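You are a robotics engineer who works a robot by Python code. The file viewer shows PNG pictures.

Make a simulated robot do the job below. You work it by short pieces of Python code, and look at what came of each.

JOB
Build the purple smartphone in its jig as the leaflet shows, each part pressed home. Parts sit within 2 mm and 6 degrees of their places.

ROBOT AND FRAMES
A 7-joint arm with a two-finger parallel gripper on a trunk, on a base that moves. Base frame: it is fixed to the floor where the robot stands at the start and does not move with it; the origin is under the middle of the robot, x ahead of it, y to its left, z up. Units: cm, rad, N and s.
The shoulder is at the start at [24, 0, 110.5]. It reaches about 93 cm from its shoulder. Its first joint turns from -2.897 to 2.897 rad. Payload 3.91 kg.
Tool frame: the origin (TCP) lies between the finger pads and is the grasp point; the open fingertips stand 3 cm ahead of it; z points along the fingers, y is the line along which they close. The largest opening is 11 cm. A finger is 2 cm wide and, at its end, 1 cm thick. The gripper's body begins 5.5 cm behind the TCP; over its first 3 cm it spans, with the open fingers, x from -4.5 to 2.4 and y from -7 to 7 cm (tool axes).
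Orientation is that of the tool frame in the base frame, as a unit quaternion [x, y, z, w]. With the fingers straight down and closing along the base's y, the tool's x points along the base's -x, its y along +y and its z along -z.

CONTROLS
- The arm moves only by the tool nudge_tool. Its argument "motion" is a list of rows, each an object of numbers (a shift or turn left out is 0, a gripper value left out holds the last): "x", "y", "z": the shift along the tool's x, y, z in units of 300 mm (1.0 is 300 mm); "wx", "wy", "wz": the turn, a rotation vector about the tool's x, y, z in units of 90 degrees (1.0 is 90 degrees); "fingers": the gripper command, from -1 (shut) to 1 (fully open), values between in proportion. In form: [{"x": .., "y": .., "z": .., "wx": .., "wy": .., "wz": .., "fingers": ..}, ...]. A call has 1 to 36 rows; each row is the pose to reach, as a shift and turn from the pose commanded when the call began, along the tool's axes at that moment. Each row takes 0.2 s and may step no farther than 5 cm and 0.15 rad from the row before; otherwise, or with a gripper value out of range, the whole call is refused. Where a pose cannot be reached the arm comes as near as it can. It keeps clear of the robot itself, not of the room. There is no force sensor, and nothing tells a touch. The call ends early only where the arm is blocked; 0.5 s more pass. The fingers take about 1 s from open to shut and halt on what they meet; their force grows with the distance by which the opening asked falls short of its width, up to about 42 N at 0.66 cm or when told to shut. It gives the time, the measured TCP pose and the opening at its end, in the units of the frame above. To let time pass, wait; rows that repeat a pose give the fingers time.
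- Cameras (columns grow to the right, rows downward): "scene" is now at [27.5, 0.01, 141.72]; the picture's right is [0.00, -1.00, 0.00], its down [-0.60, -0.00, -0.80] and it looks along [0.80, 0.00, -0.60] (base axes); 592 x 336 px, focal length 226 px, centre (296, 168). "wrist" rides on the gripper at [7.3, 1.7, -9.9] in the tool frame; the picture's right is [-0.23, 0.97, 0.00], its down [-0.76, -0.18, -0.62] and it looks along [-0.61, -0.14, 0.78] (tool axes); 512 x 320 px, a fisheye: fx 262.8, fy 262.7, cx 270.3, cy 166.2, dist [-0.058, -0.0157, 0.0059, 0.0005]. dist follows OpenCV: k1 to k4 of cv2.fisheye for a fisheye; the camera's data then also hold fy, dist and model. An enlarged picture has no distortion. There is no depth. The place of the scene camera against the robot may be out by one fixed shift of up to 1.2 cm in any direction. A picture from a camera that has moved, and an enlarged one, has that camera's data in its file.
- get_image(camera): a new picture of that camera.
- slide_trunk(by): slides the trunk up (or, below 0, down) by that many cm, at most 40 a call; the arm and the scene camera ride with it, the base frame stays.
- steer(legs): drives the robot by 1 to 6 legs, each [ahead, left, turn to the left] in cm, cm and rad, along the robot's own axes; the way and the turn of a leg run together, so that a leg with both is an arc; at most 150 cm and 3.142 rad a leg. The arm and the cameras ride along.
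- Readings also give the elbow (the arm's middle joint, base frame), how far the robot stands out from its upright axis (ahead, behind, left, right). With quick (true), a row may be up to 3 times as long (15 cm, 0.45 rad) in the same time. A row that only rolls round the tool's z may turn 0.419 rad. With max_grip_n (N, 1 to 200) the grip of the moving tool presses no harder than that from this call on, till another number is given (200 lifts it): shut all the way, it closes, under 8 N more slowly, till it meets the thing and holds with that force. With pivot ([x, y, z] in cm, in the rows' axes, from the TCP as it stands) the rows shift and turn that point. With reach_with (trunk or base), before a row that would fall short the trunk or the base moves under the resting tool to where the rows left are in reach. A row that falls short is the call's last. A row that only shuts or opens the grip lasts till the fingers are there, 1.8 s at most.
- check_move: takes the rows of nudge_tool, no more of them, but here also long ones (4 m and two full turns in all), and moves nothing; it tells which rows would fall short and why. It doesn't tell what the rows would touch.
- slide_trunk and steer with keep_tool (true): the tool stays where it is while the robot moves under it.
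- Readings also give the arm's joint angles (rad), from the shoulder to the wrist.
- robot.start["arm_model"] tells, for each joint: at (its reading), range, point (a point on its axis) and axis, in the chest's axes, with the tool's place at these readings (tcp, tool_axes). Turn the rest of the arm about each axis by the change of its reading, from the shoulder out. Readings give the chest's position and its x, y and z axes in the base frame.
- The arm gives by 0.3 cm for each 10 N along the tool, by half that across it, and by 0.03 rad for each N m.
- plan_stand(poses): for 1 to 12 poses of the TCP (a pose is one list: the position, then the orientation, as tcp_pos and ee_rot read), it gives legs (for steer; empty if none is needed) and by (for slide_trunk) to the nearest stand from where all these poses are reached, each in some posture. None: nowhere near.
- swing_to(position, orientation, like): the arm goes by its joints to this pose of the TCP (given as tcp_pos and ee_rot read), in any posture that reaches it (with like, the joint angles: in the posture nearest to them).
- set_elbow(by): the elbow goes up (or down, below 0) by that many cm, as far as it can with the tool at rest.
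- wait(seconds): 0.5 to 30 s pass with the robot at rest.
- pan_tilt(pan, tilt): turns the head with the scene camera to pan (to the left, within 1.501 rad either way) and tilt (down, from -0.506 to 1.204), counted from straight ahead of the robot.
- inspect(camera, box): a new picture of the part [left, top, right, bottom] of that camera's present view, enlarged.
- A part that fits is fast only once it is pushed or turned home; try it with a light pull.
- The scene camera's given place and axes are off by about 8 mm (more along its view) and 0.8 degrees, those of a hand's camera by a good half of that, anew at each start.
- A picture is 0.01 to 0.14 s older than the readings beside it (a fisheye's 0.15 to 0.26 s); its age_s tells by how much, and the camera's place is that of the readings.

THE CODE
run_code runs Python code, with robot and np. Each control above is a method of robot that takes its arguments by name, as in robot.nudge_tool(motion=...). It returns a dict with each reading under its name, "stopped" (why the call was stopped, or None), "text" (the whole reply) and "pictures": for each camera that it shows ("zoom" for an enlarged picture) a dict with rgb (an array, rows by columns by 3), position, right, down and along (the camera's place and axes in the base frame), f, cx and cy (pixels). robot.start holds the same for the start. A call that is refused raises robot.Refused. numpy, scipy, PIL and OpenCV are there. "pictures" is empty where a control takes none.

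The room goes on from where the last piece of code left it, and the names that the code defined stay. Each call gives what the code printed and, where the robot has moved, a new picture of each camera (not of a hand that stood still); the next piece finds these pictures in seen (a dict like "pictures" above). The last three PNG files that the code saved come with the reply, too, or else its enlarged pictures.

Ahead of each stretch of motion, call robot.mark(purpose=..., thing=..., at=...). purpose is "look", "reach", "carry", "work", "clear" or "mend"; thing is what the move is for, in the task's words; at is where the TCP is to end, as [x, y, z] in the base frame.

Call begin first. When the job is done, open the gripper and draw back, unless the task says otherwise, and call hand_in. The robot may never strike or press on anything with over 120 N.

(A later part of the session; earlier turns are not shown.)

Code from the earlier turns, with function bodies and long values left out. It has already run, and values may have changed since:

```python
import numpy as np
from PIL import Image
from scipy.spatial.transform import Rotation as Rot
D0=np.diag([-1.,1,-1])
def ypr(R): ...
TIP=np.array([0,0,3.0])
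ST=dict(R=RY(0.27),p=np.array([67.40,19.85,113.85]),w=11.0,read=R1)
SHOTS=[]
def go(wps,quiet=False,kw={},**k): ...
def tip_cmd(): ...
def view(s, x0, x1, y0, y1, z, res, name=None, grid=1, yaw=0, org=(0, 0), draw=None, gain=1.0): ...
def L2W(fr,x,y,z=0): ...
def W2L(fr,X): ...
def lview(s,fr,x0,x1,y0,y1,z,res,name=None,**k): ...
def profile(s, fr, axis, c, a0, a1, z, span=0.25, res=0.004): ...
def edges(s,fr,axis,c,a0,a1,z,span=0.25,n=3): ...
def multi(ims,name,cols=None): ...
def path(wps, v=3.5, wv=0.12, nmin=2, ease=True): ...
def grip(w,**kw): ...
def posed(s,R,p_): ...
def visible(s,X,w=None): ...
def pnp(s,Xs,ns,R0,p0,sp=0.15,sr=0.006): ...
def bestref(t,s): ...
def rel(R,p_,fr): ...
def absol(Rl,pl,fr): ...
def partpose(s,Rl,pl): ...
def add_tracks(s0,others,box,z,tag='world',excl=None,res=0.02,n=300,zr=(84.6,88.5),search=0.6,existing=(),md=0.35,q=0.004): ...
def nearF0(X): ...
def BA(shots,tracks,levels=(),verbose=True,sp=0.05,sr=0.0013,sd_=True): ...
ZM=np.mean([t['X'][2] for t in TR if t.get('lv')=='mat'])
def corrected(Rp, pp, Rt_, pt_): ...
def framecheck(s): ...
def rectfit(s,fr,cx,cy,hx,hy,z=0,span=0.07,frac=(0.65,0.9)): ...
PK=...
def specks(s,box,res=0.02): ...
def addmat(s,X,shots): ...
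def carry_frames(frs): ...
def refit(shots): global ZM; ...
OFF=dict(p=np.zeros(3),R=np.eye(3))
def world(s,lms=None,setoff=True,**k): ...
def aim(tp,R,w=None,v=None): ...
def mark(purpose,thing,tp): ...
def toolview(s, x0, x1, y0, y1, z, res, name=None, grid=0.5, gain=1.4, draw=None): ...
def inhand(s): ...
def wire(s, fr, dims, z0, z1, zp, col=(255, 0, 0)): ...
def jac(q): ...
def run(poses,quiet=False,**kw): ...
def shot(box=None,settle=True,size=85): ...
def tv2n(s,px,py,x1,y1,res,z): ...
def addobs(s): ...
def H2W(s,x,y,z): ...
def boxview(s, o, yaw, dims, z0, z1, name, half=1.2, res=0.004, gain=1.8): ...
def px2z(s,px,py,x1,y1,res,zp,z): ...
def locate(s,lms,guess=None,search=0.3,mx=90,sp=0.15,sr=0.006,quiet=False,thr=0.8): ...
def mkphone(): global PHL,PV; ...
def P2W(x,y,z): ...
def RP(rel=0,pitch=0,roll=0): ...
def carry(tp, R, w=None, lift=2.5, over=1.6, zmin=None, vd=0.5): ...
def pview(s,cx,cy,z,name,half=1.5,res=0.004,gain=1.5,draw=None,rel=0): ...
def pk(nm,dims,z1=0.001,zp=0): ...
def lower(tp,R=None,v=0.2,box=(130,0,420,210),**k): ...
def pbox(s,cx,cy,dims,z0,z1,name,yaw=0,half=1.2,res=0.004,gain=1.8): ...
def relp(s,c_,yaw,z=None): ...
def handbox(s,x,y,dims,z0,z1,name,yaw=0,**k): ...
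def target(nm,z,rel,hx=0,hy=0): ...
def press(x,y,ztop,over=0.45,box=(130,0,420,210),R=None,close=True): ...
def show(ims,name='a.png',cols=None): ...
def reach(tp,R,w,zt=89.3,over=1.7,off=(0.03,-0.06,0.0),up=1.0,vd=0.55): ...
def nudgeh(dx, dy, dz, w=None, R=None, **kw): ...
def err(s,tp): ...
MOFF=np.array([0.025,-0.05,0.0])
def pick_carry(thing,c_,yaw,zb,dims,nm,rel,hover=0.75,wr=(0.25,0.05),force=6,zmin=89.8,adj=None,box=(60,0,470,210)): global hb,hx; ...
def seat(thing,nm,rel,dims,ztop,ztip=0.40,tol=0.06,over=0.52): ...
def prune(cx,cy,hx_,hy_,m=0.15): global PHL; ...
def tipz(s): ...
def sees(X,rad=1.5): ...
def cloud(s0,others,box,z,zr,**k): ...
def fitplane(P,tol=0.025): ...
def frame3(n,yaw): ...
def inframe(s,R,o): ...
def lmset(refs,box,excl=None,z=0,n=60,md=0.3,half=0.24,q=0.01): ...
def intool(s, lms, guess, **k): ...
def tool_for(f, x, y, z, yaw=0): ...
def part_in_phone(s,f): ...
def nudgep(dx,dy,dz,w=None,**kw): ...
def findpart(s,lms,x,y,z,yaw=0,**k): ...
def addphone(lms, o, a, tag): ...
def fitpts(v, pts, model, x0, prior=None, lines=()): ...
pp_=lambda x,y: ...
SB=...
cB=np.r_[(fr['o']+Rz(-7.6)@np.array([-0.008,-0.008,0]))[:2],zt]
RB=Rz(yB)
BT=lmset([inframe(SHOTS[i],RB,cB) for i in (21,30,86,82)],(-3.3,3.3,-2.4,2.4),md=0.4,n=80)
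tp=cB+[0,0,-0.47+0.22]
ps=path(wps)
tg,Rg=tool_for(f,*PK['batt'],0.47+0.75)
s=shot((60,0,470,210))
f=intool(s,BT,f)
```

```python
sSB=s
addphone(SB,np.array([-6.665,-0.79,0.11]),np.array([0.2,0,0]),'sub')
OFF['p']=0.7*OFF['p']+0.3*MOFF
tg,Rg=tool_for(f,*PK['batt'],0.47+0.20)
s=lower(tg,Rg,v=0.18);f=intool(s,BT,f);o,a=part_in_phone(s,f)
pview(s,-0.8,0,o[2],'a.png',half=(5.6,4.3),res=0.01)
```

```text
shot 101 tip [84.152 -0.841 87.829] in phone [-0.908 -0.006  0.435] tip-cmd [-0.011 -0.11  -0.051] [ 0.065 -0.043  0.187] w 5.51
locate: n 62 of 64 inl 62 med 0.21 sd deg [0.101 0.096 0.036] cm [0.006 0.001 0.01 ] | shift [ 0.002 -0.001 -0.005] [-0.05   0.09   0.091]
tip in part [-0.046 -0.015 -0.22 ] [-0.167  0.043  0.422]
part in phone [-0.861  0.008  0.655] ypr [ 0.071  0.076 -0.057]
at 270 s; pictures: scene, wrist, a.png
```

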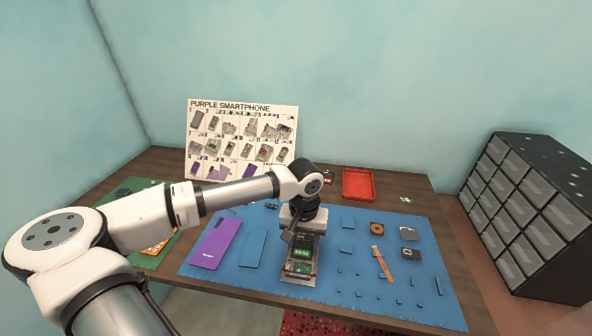

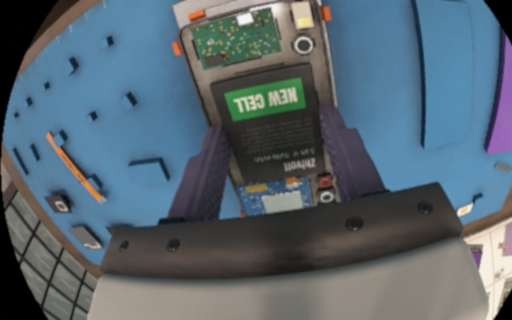

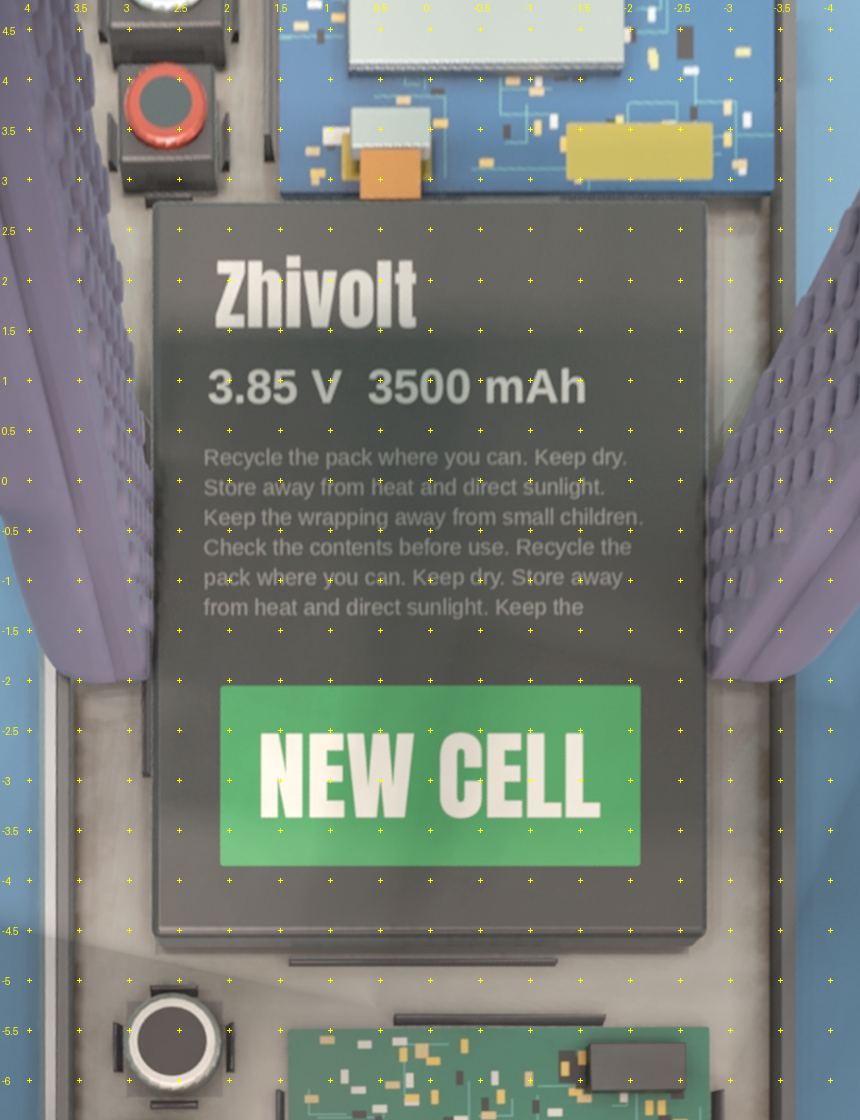

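```python
mark('work','battery (press home)',P2W(*PK['batt'],0.54))
grip(6.0,quiet=True)
go([(tip_cmd()+[0,0,0.62],ST['R'],None,0.35)],quiet=True)
s=shot((130,0,420,210));world(s,setoff=False,quiet=True)
o,a=findpart(s,BT,*PK['batt'],0.6)
assert abs(o[0]-PK['batt'][0])<0.08 and abs(o[1])<0.08 and o[2]<0.75
OFF['p']=0.5*OFF['p']+0.5*MOFF
s=press(PK['batt'][0]+0.3,0,0.47,over=0.6)
o,a=findpart(s,BT,*PK['batt'],0.47)
pview(s,-0.8,0,o[2],'a.png',half=(5.6,4.3),res=0.01)
```

```text
shot 102 tip [84.153 -0.775 88.468] in phone [-0.919  0.058  1.074] tip-cmd [-0.009 -0.045 -0.032] [ 0.066 -0.015  0.118] w 6.04
locate: n 62 of 64 inl 62 med 0.22 sd deg [0.109 0.102 0.037] cm [0.005 0.002 0.011] | shift [ 0.026 -0.041  0.007] [-0.07  -0.054  0.175]
part in phone [-0.864  0.042  0.593] ypr [0.069 0.053 0.175]
shot 103 tip [84.482 -0.843 87.908] in phone [-0.582  0.053  0.513] tip-cmd [-0.027 -0.02   0.518] [-0.011 -0.126 -0.046] w 0.01
locate: n 22 of 23 inl 22 med 0.23 sd deg [0.217 0.236 0.083] cm [0.006 0.003 0.011] | shift [ 0.031 -0.005 -0.009] [ 0.126 -0.519  0.128]
part in phone [-0.869  0.006  0.482] ypr [-0.125  0.519  0.129]
at 279 s; pictures: scene, wrist, a.png
```

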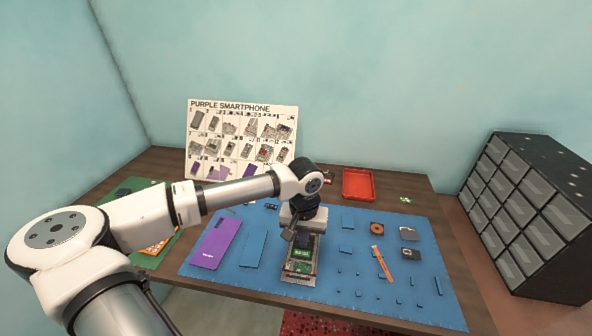

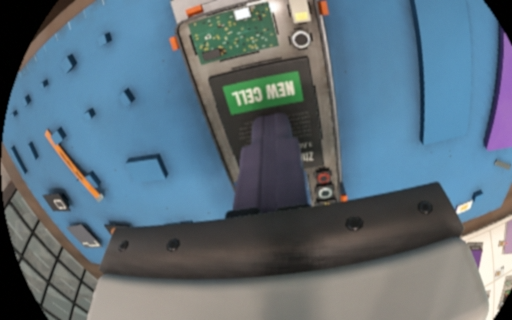

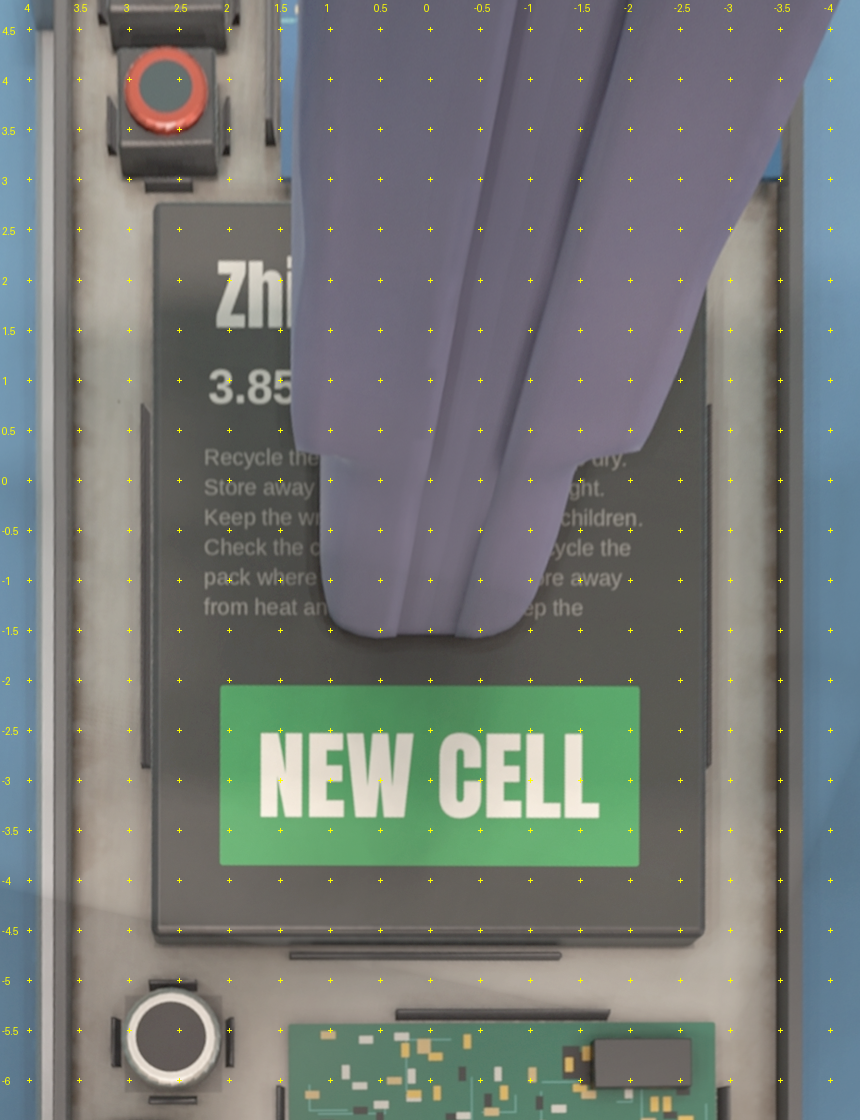

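```python
XF=np.array([81,-21,ZM+0.9])
for t in sees(XF,2.0): print(t)
```

```text
(0, 5, 60.9, [0.35, -0.7, -0.63])
(1, 5, 41.8, [0.13, -0.8, -0.58])
(4, 5, 27.5, [0.11, -0.83, -0.54])
(5, 5, 27.4, [0.12, -0.84, -0.54])
(6, 4, 27.0, [0.11, -0.85, -0.52])
(7, 4, 27.0, [0.11, -0.85, -0.52])
(15, 5, 17.3, [0.46, -0.17, -0.87])
(17, 5, 16.4, [0.75, 0.57, -0.33])
(19, 5, 16.6, [0.61, 0.2, -0.76])
(20, 4, 16.5, [0.62, 0.2, -0.76])
(36, 5, 14.7, [0.41, 0.04, -0.91])
(37, 5, 14.8, [0.41, 0.05, -0.91])
(43, 5, 16.2, [0.46, 0.41, -0.79])
(44, 5, 16.2, [0.46, 0.42, -0.78])
(45, 4, 32.4, [0.27, -0.83, -0.48])
(99, 5, 17.2, [-0.36, -0.5, -0.79])
(100, 5, 28.2, [0.15, -0.82, -0.56])
at 279 s; pictures: none, as the robot has not moved
```

```python
def rawview(s,X,half,res,name,up=(0,0,1),gain=1.5):
    # picture on the plane through X that faces the camera
    o_=s.cam()[1];d=np.asarray(X)-o_;d/=np.linalg.norm(d);r_=np.cross(d,up);r_/=np.linalg.norm(r_);u_=np.cross(r_,d)
    hx_,hy_=half;a_=np.arange(-hx_,hx_,res);b_=np.arange(hy_,-hy_,-res);A,B=np.meshgrid(a_,b_)
    out=s.sample(np.asarray(X)+A[...,None]*r_+B[...,None]*u_);Image.fromarray((255*(out/255.)**(1/gain)).astype(np.uint8)).save(name)
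    return r_,u_
rawview(SHOTS[4],XF,(6.5,2),0.008,'t0.png');rawview(SHOTS[100],XF,(6.5,2),0.008,'t1.png');rawview(SHOTS[45],XF,(6.5,2),0.008,'t2.png')
show(['t0.png','t1.png','t2.png'],'a.png',cols=1)
for k,i in enumerate((15,19,36,43,99)):
    view(SHOTS[i],74.5,87,-23.5,-18.5,ZM+0.9,0.0135,'t%d.png'%k,gain=1.5)
show(['t%d.png'%k for k in range(5)],'b.png')
rawview(SHOTS[17],XF,(6,3),0.008,'c.png')
```

```text
at 279 s; pictures: a.png, b.png, c.png
```

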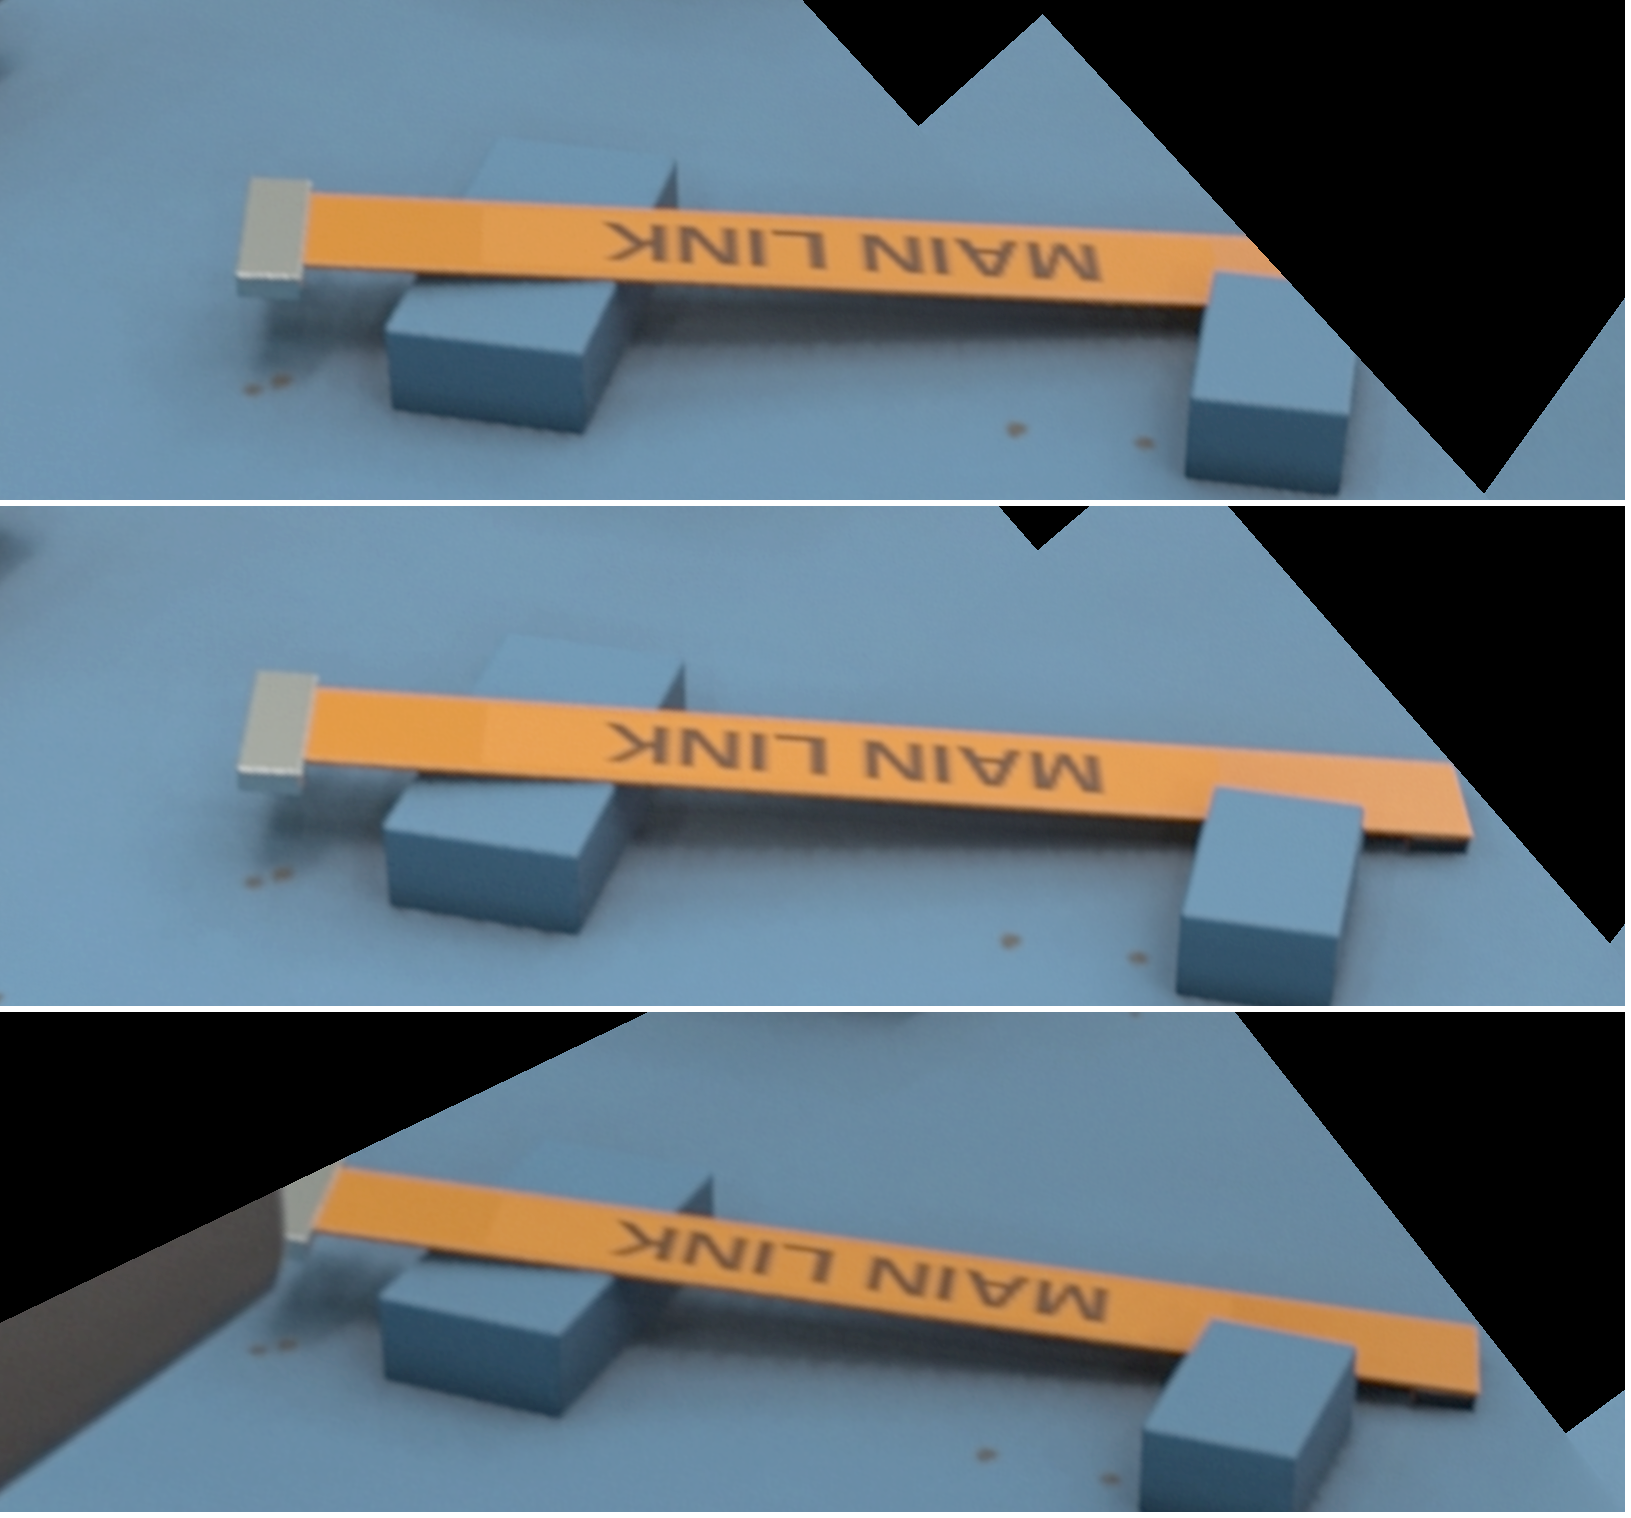

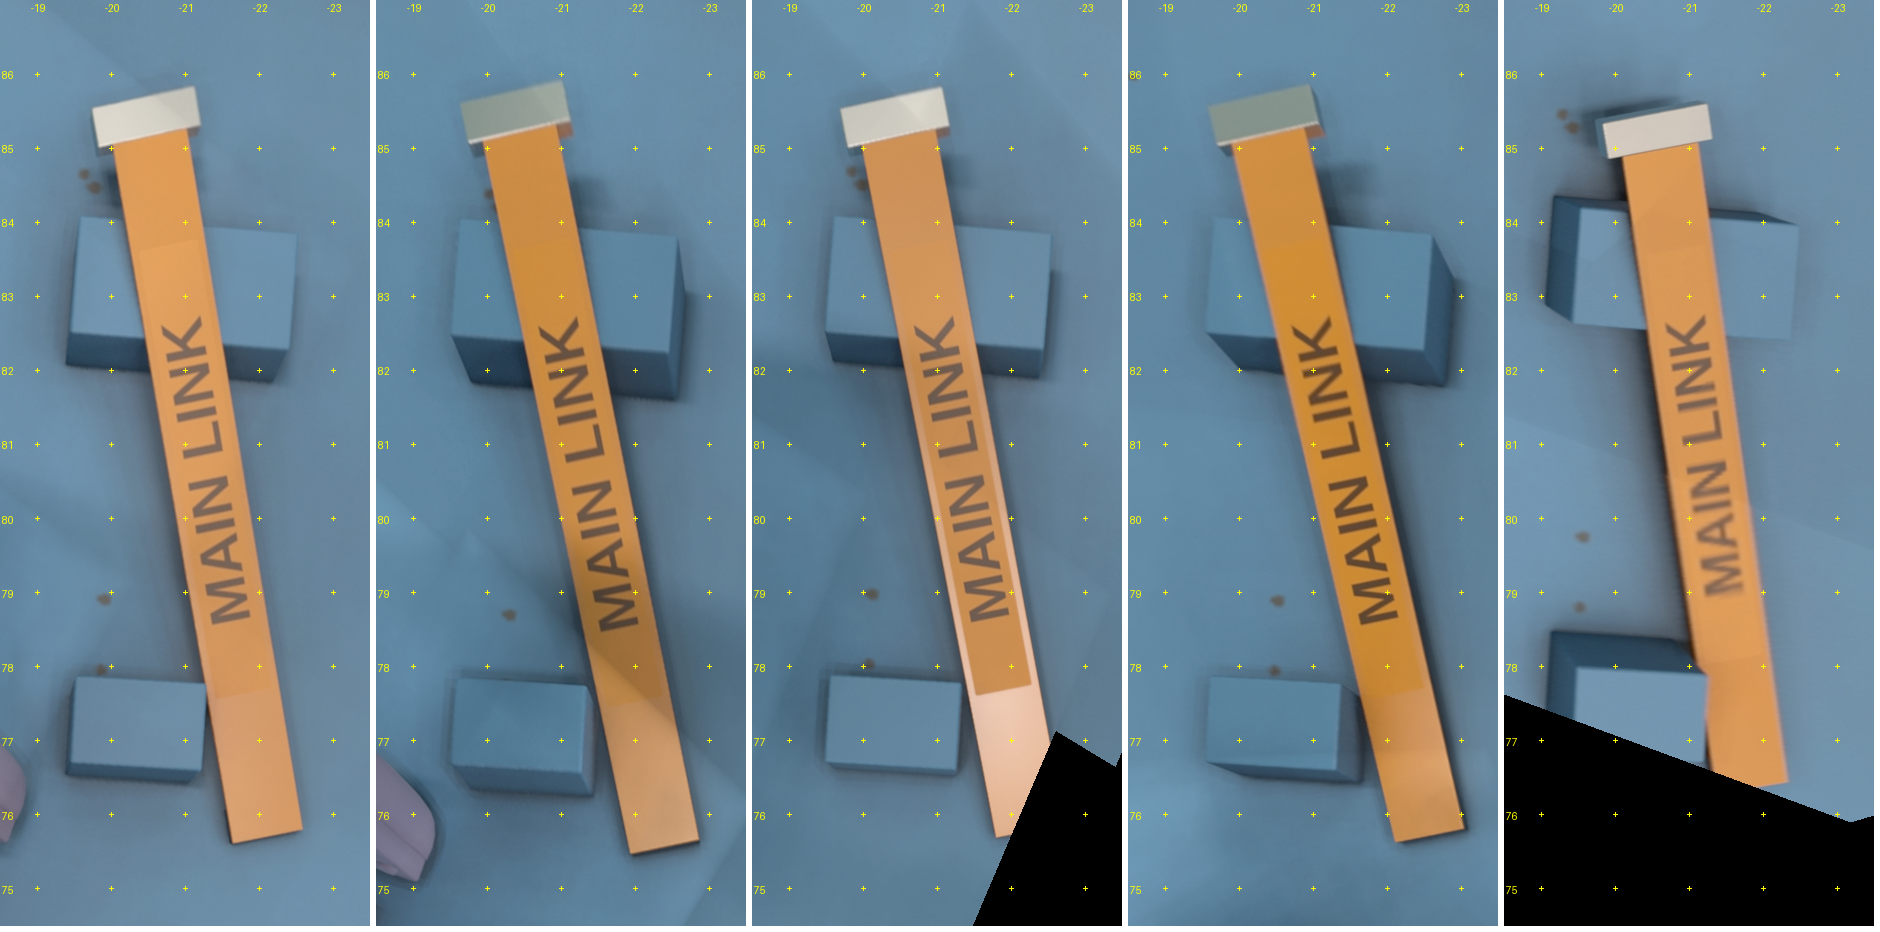

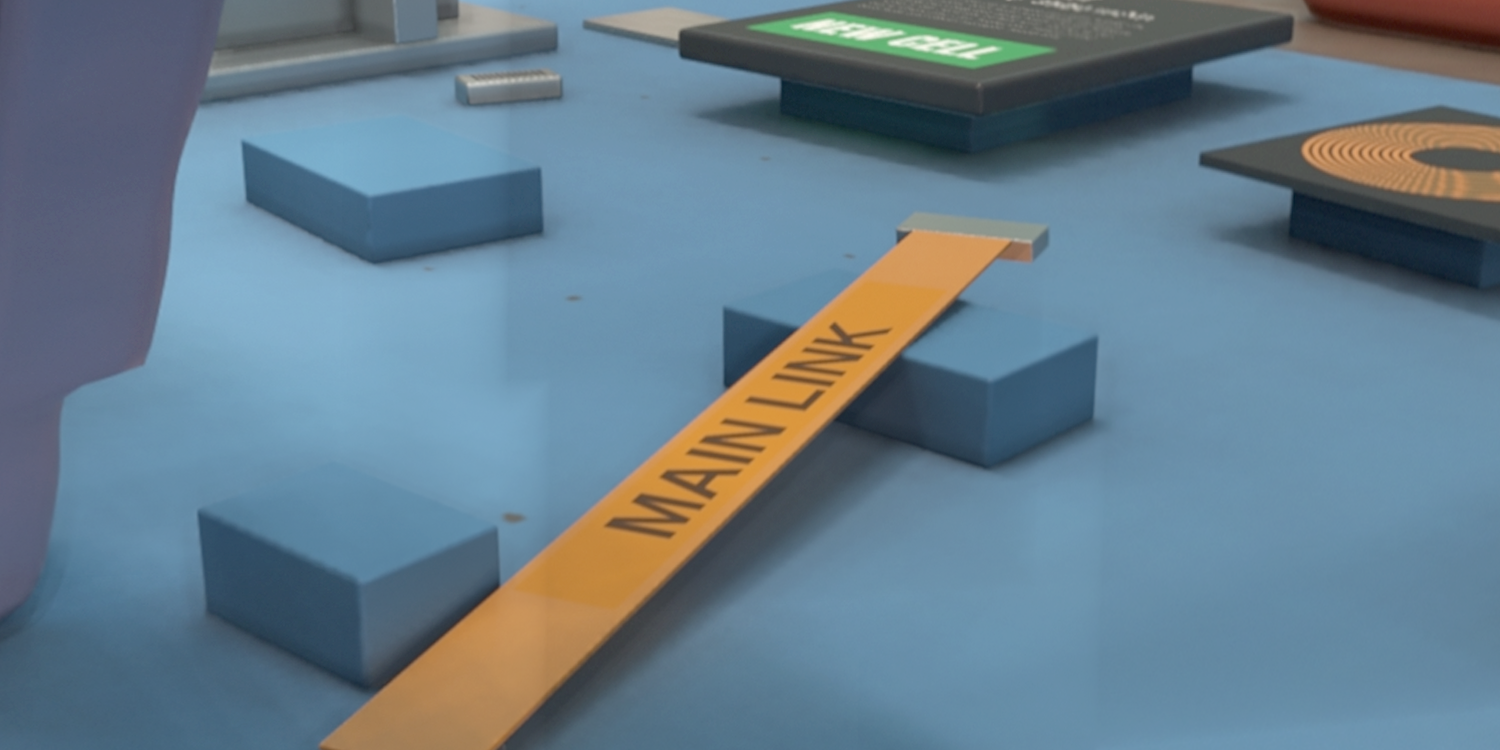

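```python
P=cloud(SHOTS[36],[SHOTS[i] for i in (15,19,43,99,44,20)],(78.3,83,-22.2,-20.4),ZM+0.6,(ZM+0.1,ZM+1.3))
print(len(P));cF,nF,inl=fitplane(P,0.02);print(cF-[0,0,ZM],nF,inl.sum())
RF=frame3(nF,10.5);print(ypr(RF@D0) if False else Rot.from_matrix(RF).as_euler('ZYX',degrees=True))
for k,i in enumerate((15,19,36,43,99)):
    view(inframe(SHOTS[i],RF,cF),-5.5,5.7,-1.5,1.5,0,0.008,'t%d.png'%k,gain=1.5,grid=0.5)
show(['t%d.png'%k for k in range(5)],'b.png')
```

```text
25
[ 80.829 -21.32    0.706] [-0.091  0.002  0.996] 25
[10.598 -5.124 -1.095]
at 279 s; pictures: b.png
```

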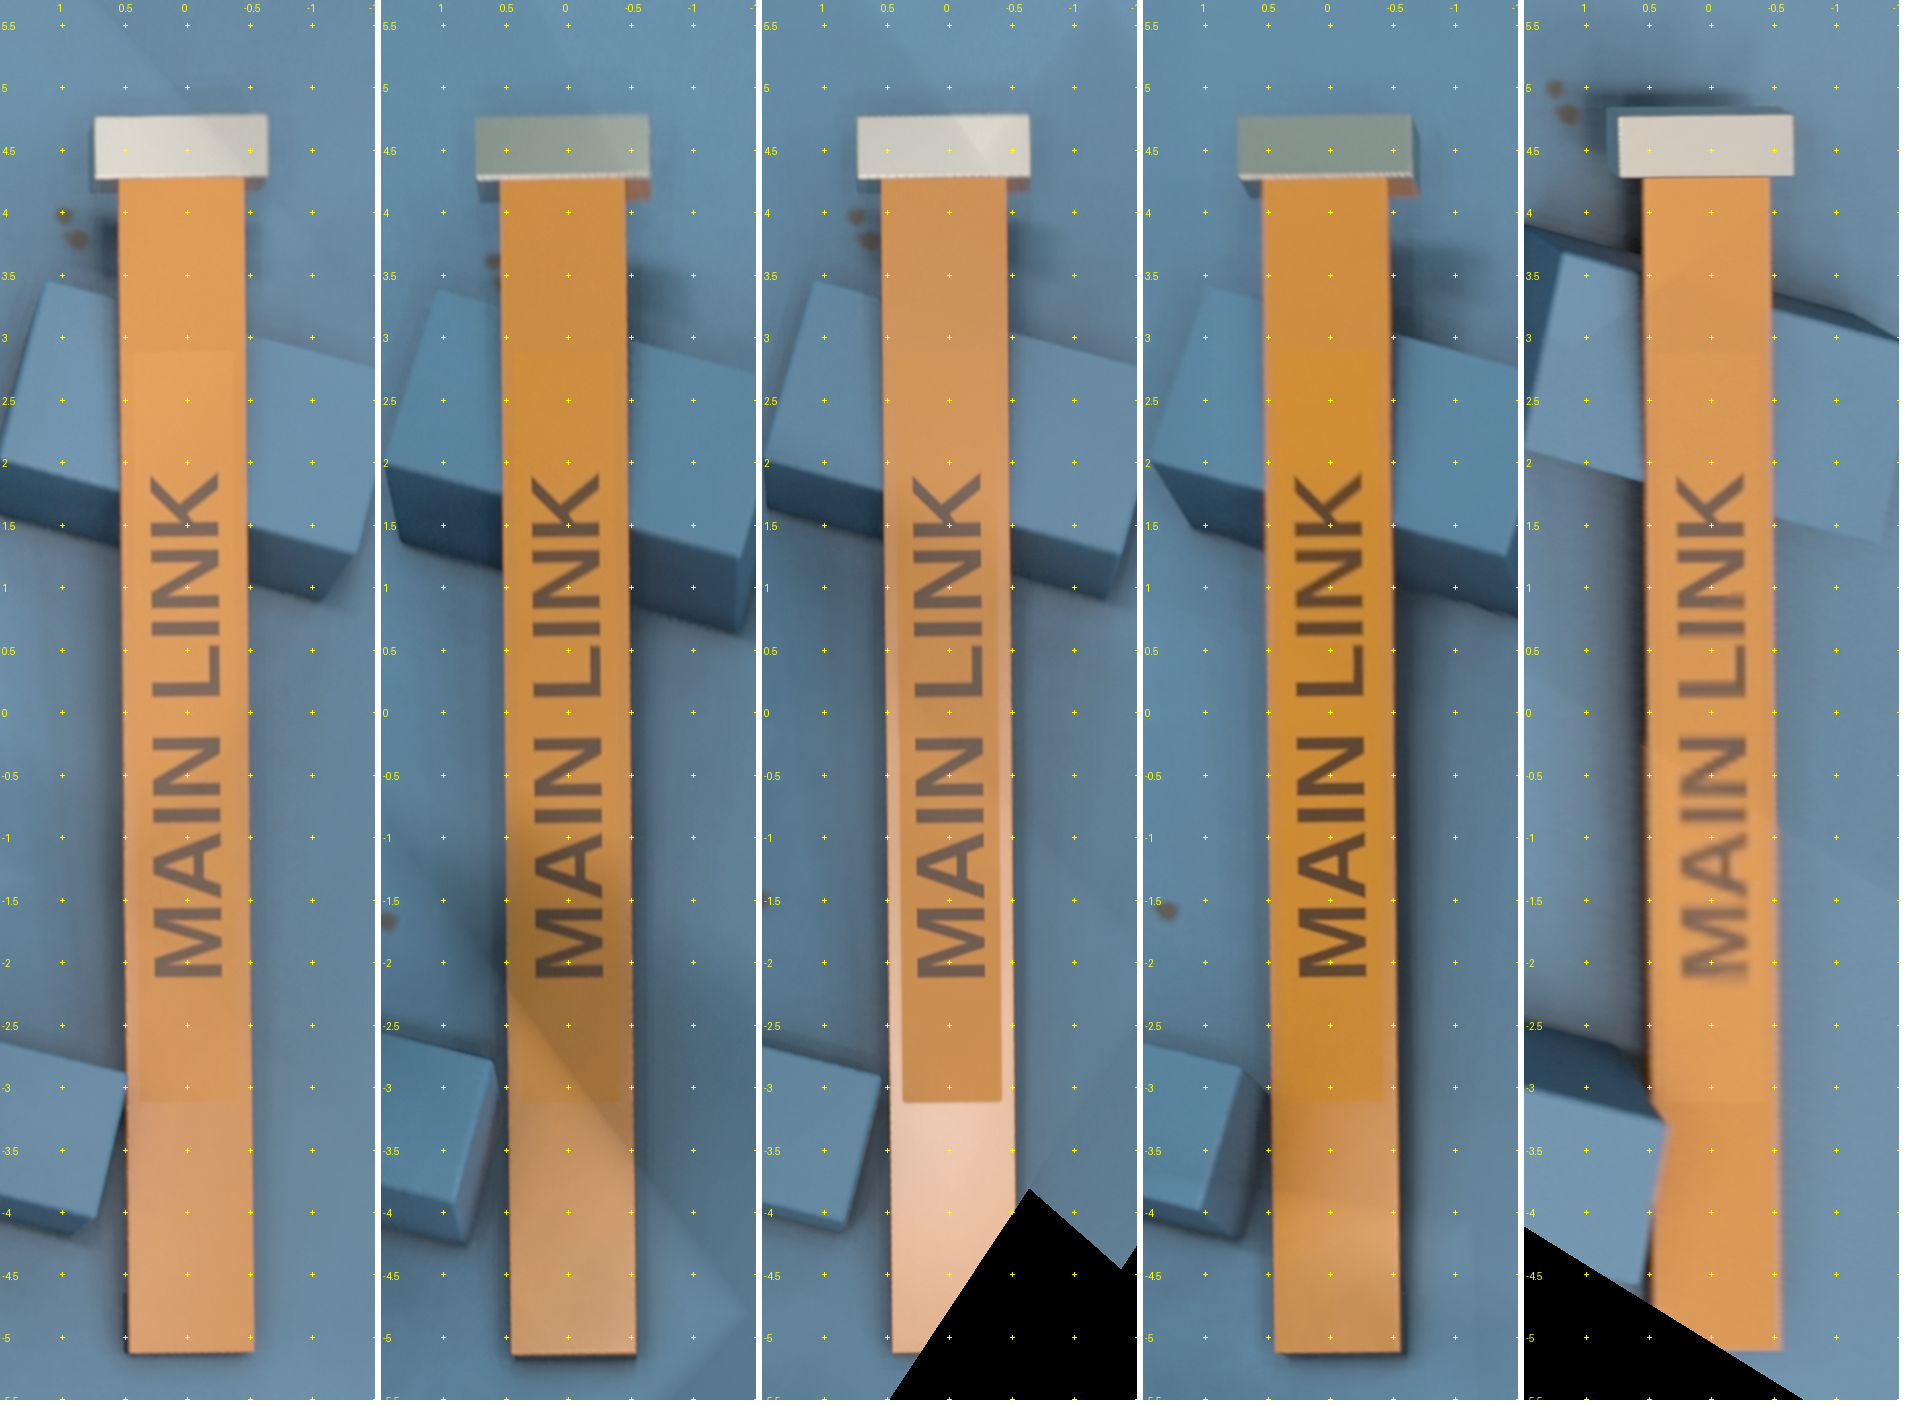

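```python
cF2=cF+RF@np.array([-0.17,0.007,0]);nF2=np.array([-0.0905,0.004,1]);nF2/=np.linalg.norm(nF2);RF2=frame3(nF2,10.5+0.48)
FL=lmset([inframe(SHOTS[i],RF2,cF2) for i in (36,15,43)],(-2.1,2.2,-0.35,0.35),md=0.2,n=40,half=0.17);print(len(FL))
z0=dict(o=np.zeros(3),yaw=0)
for i in (15,36,43,19):
    v=inframe(SHOTS[i],RF2,cF2)
    print(i,[edges(v,z0,'y',c,a0,a0+1,0,span=0.12,n=1) for c in(0.5,-0.5) for a0 in(-4.9,3.1)],edges(v,z0,'x',4.95,-0.4,0.4,0,n=1),edges(v,z0,'x',-4.95,-0.4,0.4,0,n=1))
for k,i in enumerate((100,101,102)):
    pview(SHOTS[i],-5.75,-2.2,0.29,'t%d.png'%k,half=(0.8,1.0),res=0.004)
for k,i in enumerate((91,97,102)):
    pview(SHOTS[i],3.6,-2.2,0.30,'t%d.png'%(k+3),half=(0.8,1.0),res=0.004)
show(['t%d.png'%k for k in range(6)],'a.png',cols=3)
```

```text
26
15 [[(0.502, -19.6)], [(0.507, -17.3)], [(-0.497, 14.1)], [(-0.5, 14.9)]] [(4.946, -14.3)] [(-4.951, 18.9)]
36 [[(0.491, -25.3)], [(0.503, -16.6)], [(-0.422, 1.9)], [(-0.502, 17.4)]] [(4.948, -14.8)] [(-4.945, 4.5)]
43 [[(0.481, -14.5)], [(0.503, -9.4)], [(-0.523, 19.2)], [(-0.509, 11.9)]] [(4.953, -3.0)] [(-4.951, 18.5)]
19 [[(0.493, -18.4)], [(0.504, -13.9)], [(-0.505, 17.9)], [(-0.501, 15.0)]] [(4.949, -4.1)] [(-4.965, 19.3)]
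at 279 s; pictures: a.png
```

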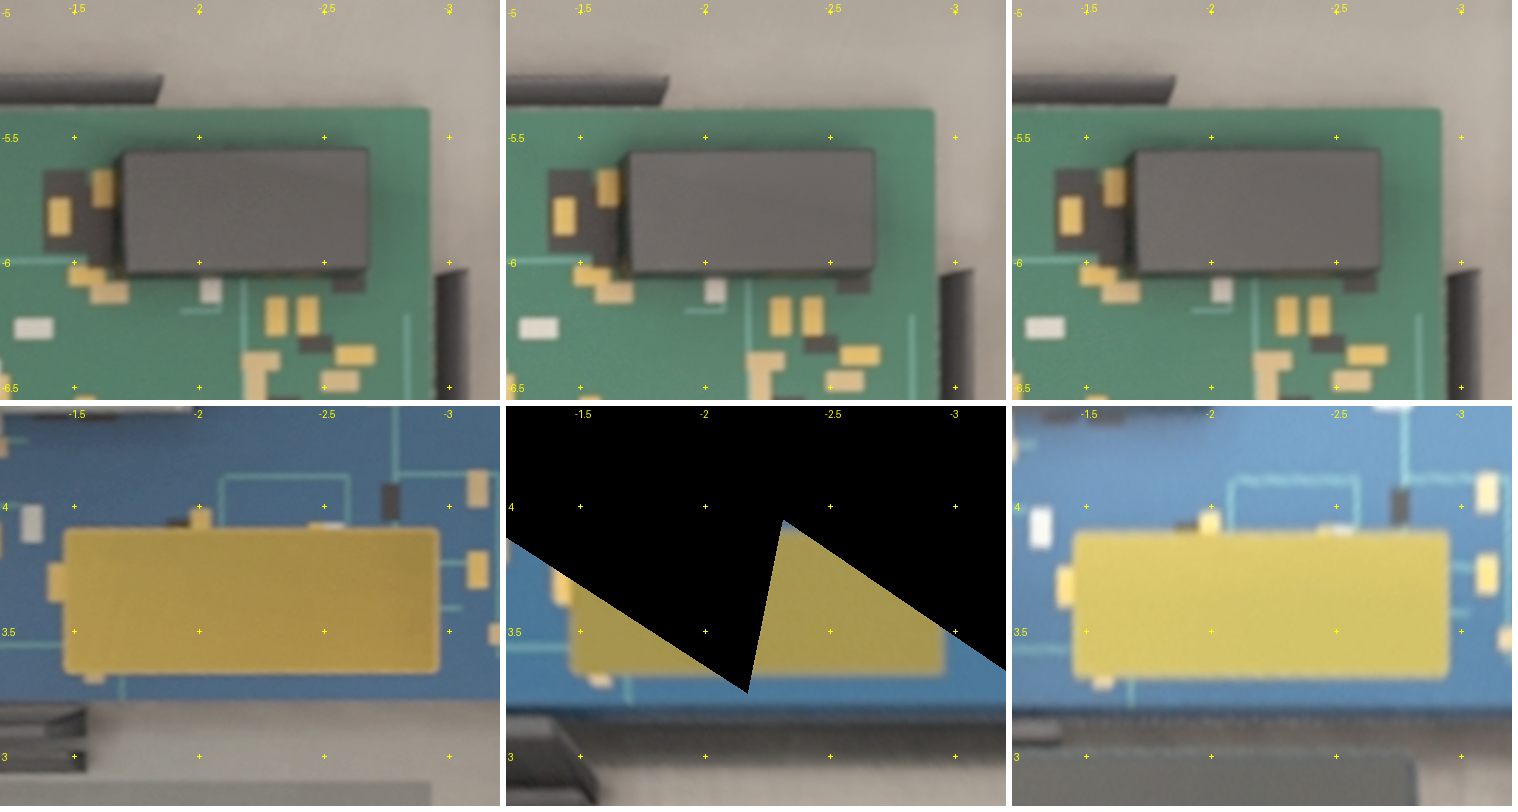

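```python
PK['flex']=(-1.088,-2.2)
tp=cF2+RF2@np.array([-0.25,0,-0.08])
wps=reach(tp,RF2@D0,1.9,zt=89.8,over=1.7,up=1.2)
mark('reach','orange flex (MAIN LINK)',tp)
go(wps,quiet=True)
s=shot((60,0,470,210));world(s)
f=intool(s,FL,inframe(s,RF2,cF2).fix,sr=0.01)
toolview(s,-5.5,5.5,-3,3,0.08,0.01,'a.png')
```

```text
locate: n 4 of 10 inl 4 med 0.23 sd deg [0.066 0.072 0.025] cm [0.005 0.012 0.013] | shift [ 0.05  -0.     0.064] [ 0.077  0.028 -0.007]
shot 104 tip [ 80.384 -21.395  85.663] in phone [ -0.786 -20.903  -1.732] tip-cmd [-0.01  -0.063 -0.046] [ 0.206  0.244 -0.006] w 1.89
locate: n 25 of 25 inl 25 med 0.18 sd deg [0.439 0.361 0.074] cm [0.029 0.006 0.052] | shift [-0.027 -0.004  0.061] [ 0.006  0.182 -0.001]
tip in part [-0.321  0.002 -0.061] [ 0.216  0.422 -0.025]
at 282 s; pictures: scene, wrist, a.png
```

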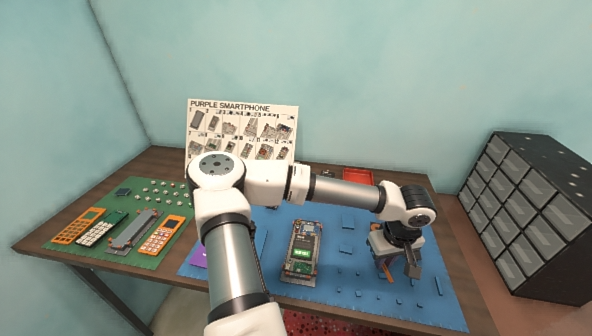

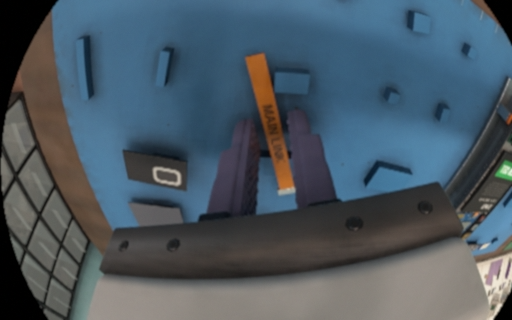

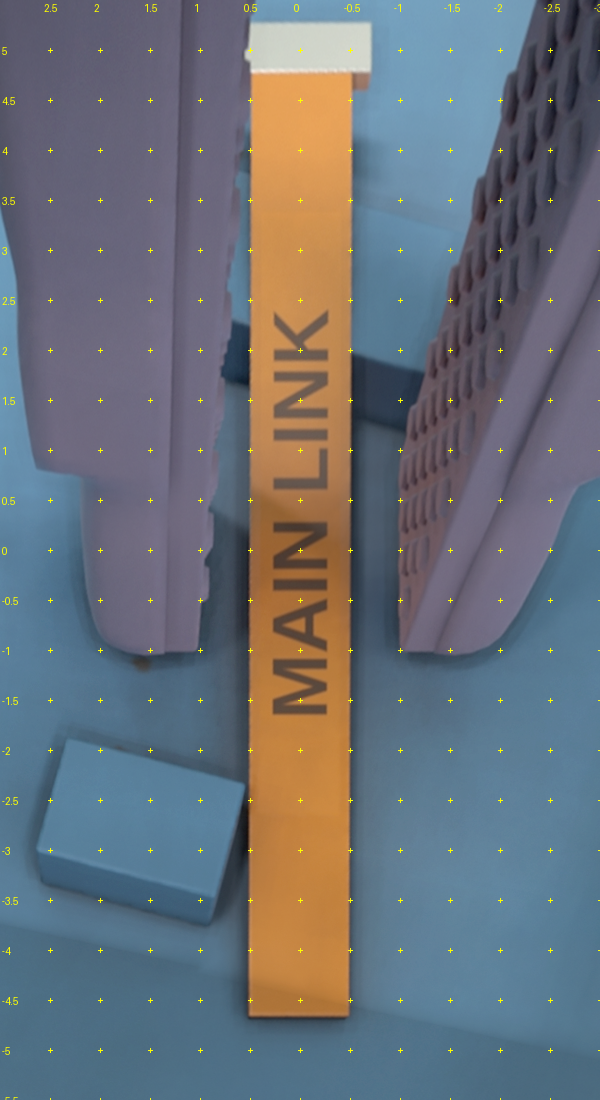

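```python
sF0=s
grip(0,max_grip_n=6,quiet=True)
s=shot((60,0,470,210));world(s);sF1=s
f=intool(s,FL,f,sr=0.02)
toolview(s,-5.5,5.5,-3,3,0.08,0.01,'a.png')
```

```text
locate: n 5 of 11 inl 5 med 0.24 sd deg [0.062 0.066 0.025] cm [0.005 0.011 0.012] | shift [ 0.05  -0.002  0.069] [ 0.071  0.004 -0.008]
shot 105 tip [ 80.384 -21.395  85.667] in phone [ -0.785 -20.903  -1.728] tip-cmd [-0.01  -0.063 -0.041] [ 0.201  0.219 -0.012] w 0.91
locate: n 4 of 4 inl 4 med 0.23 sd deg [1.046 0.992 0.492] cm [0.055 0.017 0.109] | shift [-0.017  0.006  0.032] [ 0.106  0.306 -0.08 ]
tip in part [-0.338  0.008 -0.028] [ 0.323  0.728 -0.105]
at 284 s; pictures: scene, wrist, a.png
```

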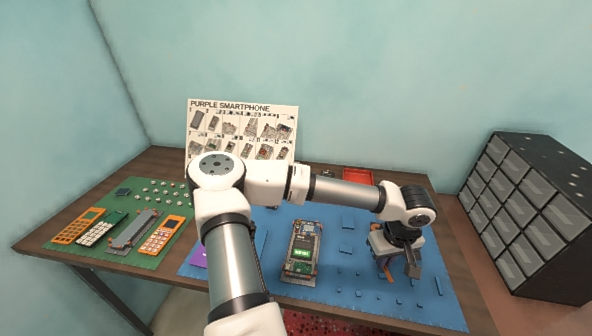

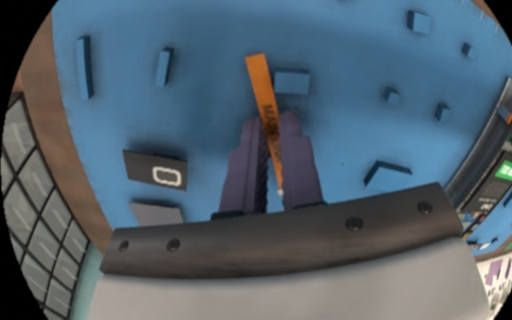

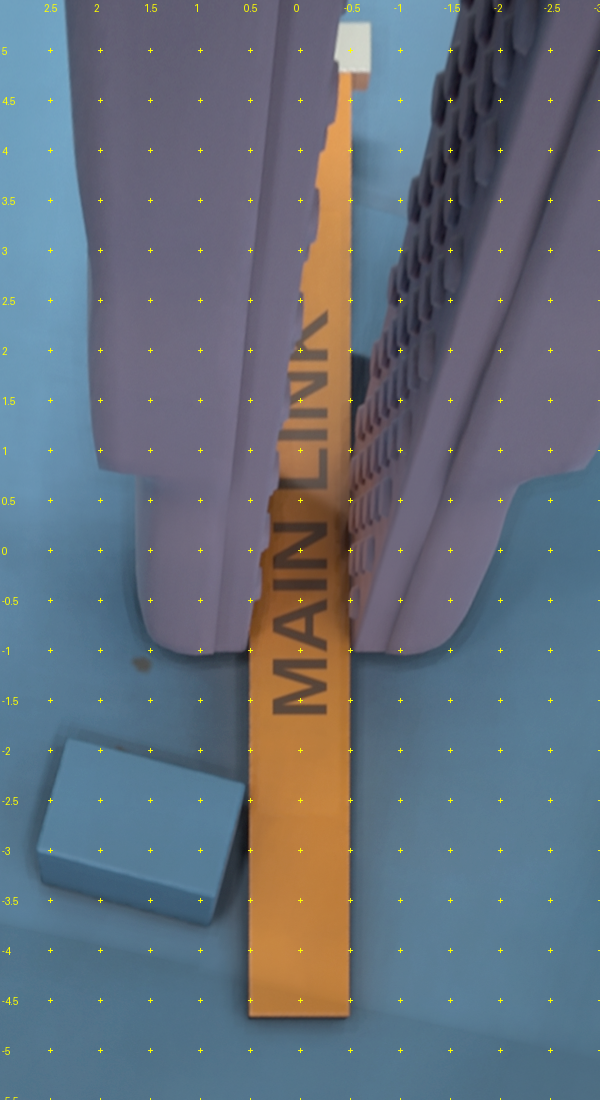

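```python
Rf=Rot.from_euler('ZYX',[0.2,0.3,0],degrees=True).as_matrix()@D0
print(ypr(Rf))
f=(Rf,np.array([-0.31,0.002,-0.085])-Rf@TIP);fF=f
OFF.update(p=MOFF+[0,-0.04,-0.03],R=np.eye(3))
tg,Rg=tool_for(f,*PK['flex'],0.53+0.6)
mark('carry','orange flex (MAIN LINK)',tool_for(f,*PK['flex'],0.65)[0])
go(carry(tg,Rg,zmin=90.0,over=1.2),quiet=True)
s=shot((60,0,470,210))
world(s);o,a=part_in_phone(s,f)
ob,ab=findpart(s,BT,*PK['batt'],0.47)
toolview(s,-5.5,5.5,-3,3,0.08,0.01,'t0.png');toolview(sF1,-5.5,5.5,-3,3,0.08,0.01,'t1.png');show(['t1.png','t0.png'])
```

```text
[ 0.2  0.3 -0. ]
locate: n 62 of 70 inl 61 med 0.22 sd deg [0.02  0.027 0.011] cm [0.001 0.001 0.005] | shift [-0.053 -0.088 -0.055] [ 0.029 -0.047 -0.016]
shot 106 tip [83.236 -2.718 88.479] in phone [-1.458 -2.021  1.084] tip-cmd [-0.001  0.095  0.009] [ 0.128 -0.086  0.037] w 0.91
part in phone [-1.148 -2.022  1.17 ] ypr [ 0.128 -0.086 -0.037]
locate: n 22 of 27 inl 22 med 0.15 sd deg [0.274 0.219 0.069] cm [0.011 0.004 0.027] | shift [ 0.028 -0.008 -0.018] [ 0.024 -0.46   0.305]
part in phone [-0.869  0.011  0.494] ypr [-0.023  0.462  0.302]
at 287 s; pictures: scene, wrist, a.png
```

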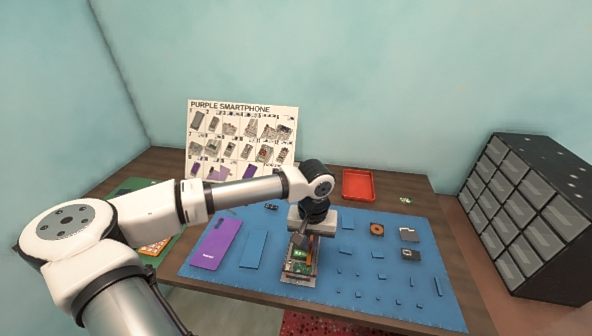

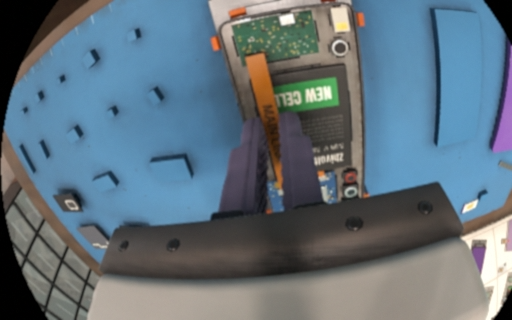

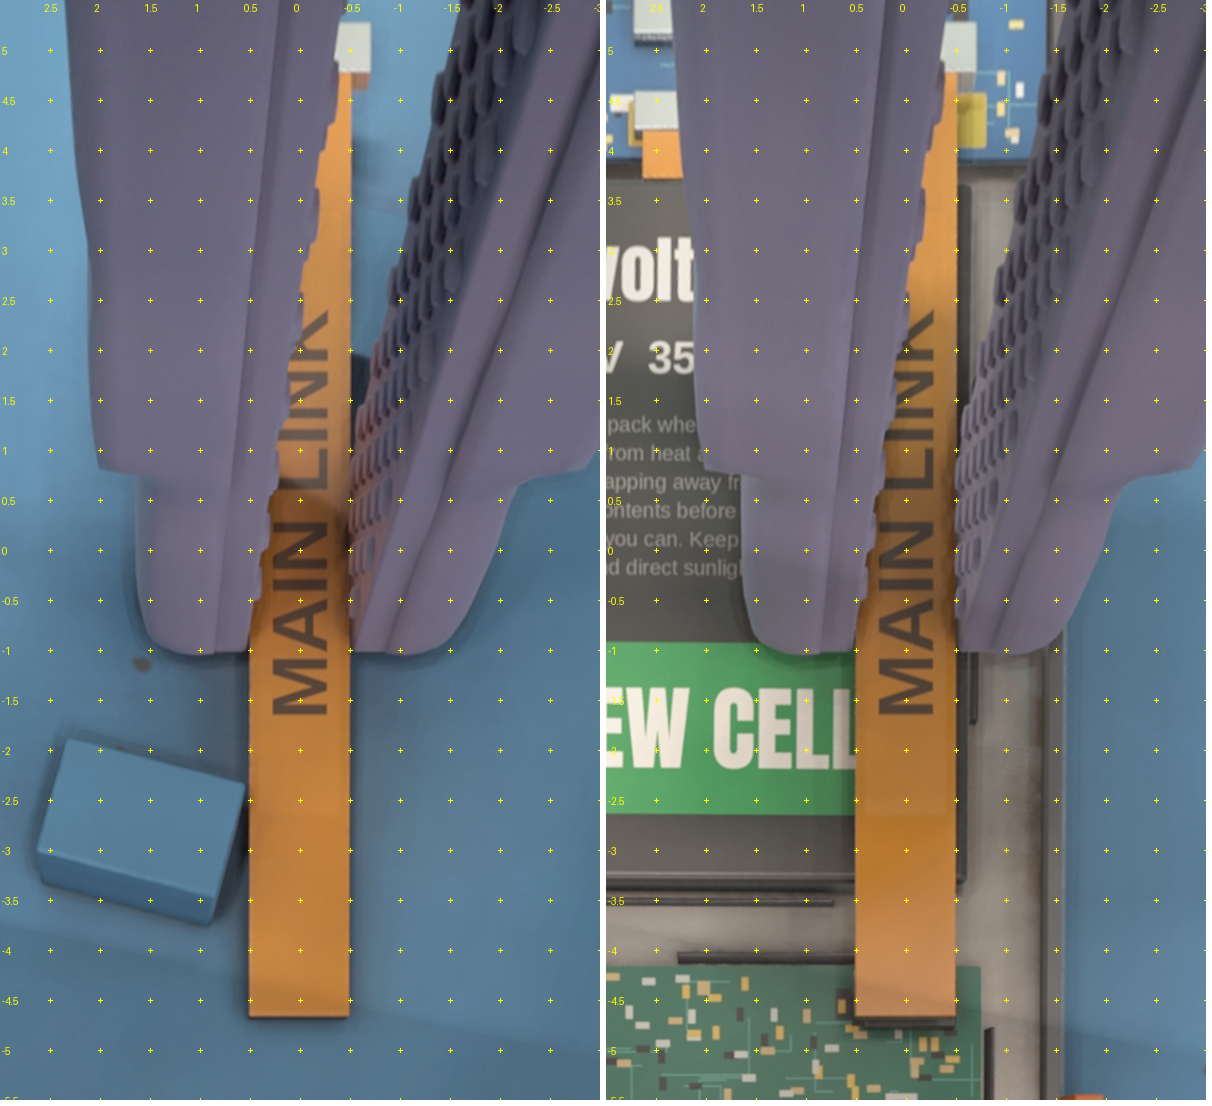

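```python
addphone([t for t in BT if t['X'][1]>-1.3],np.array([-0.865,0.008,0.48]),np.array([0,0.2,0]),'batt')
OFF['p']=0.75*OFF['p']+0.25*MOFF
tg,Rg=tool_for(f,*PK['flex'],0.66)
s=lower(tg,Rg,v=0.15);o,a=part_in_phone(s,f)
pview(s,-1,-2,o[2],'a.png',half=(5.6,2.3),res=0.009)
```

```text
shot 107 tip [83.241 -2.953 87.912] in phone [-1.409 -2.251  0.517] tip-cmd [-0.015  0.009 -0.051] [ 0.231 -0.191  0.11 ] w 0.91
part in phone [-1.1   -2.252  0.603] ypr [ 0.104 -0.105 -0.073]
at 289 s; pictures: scene, wrist, a.png
```

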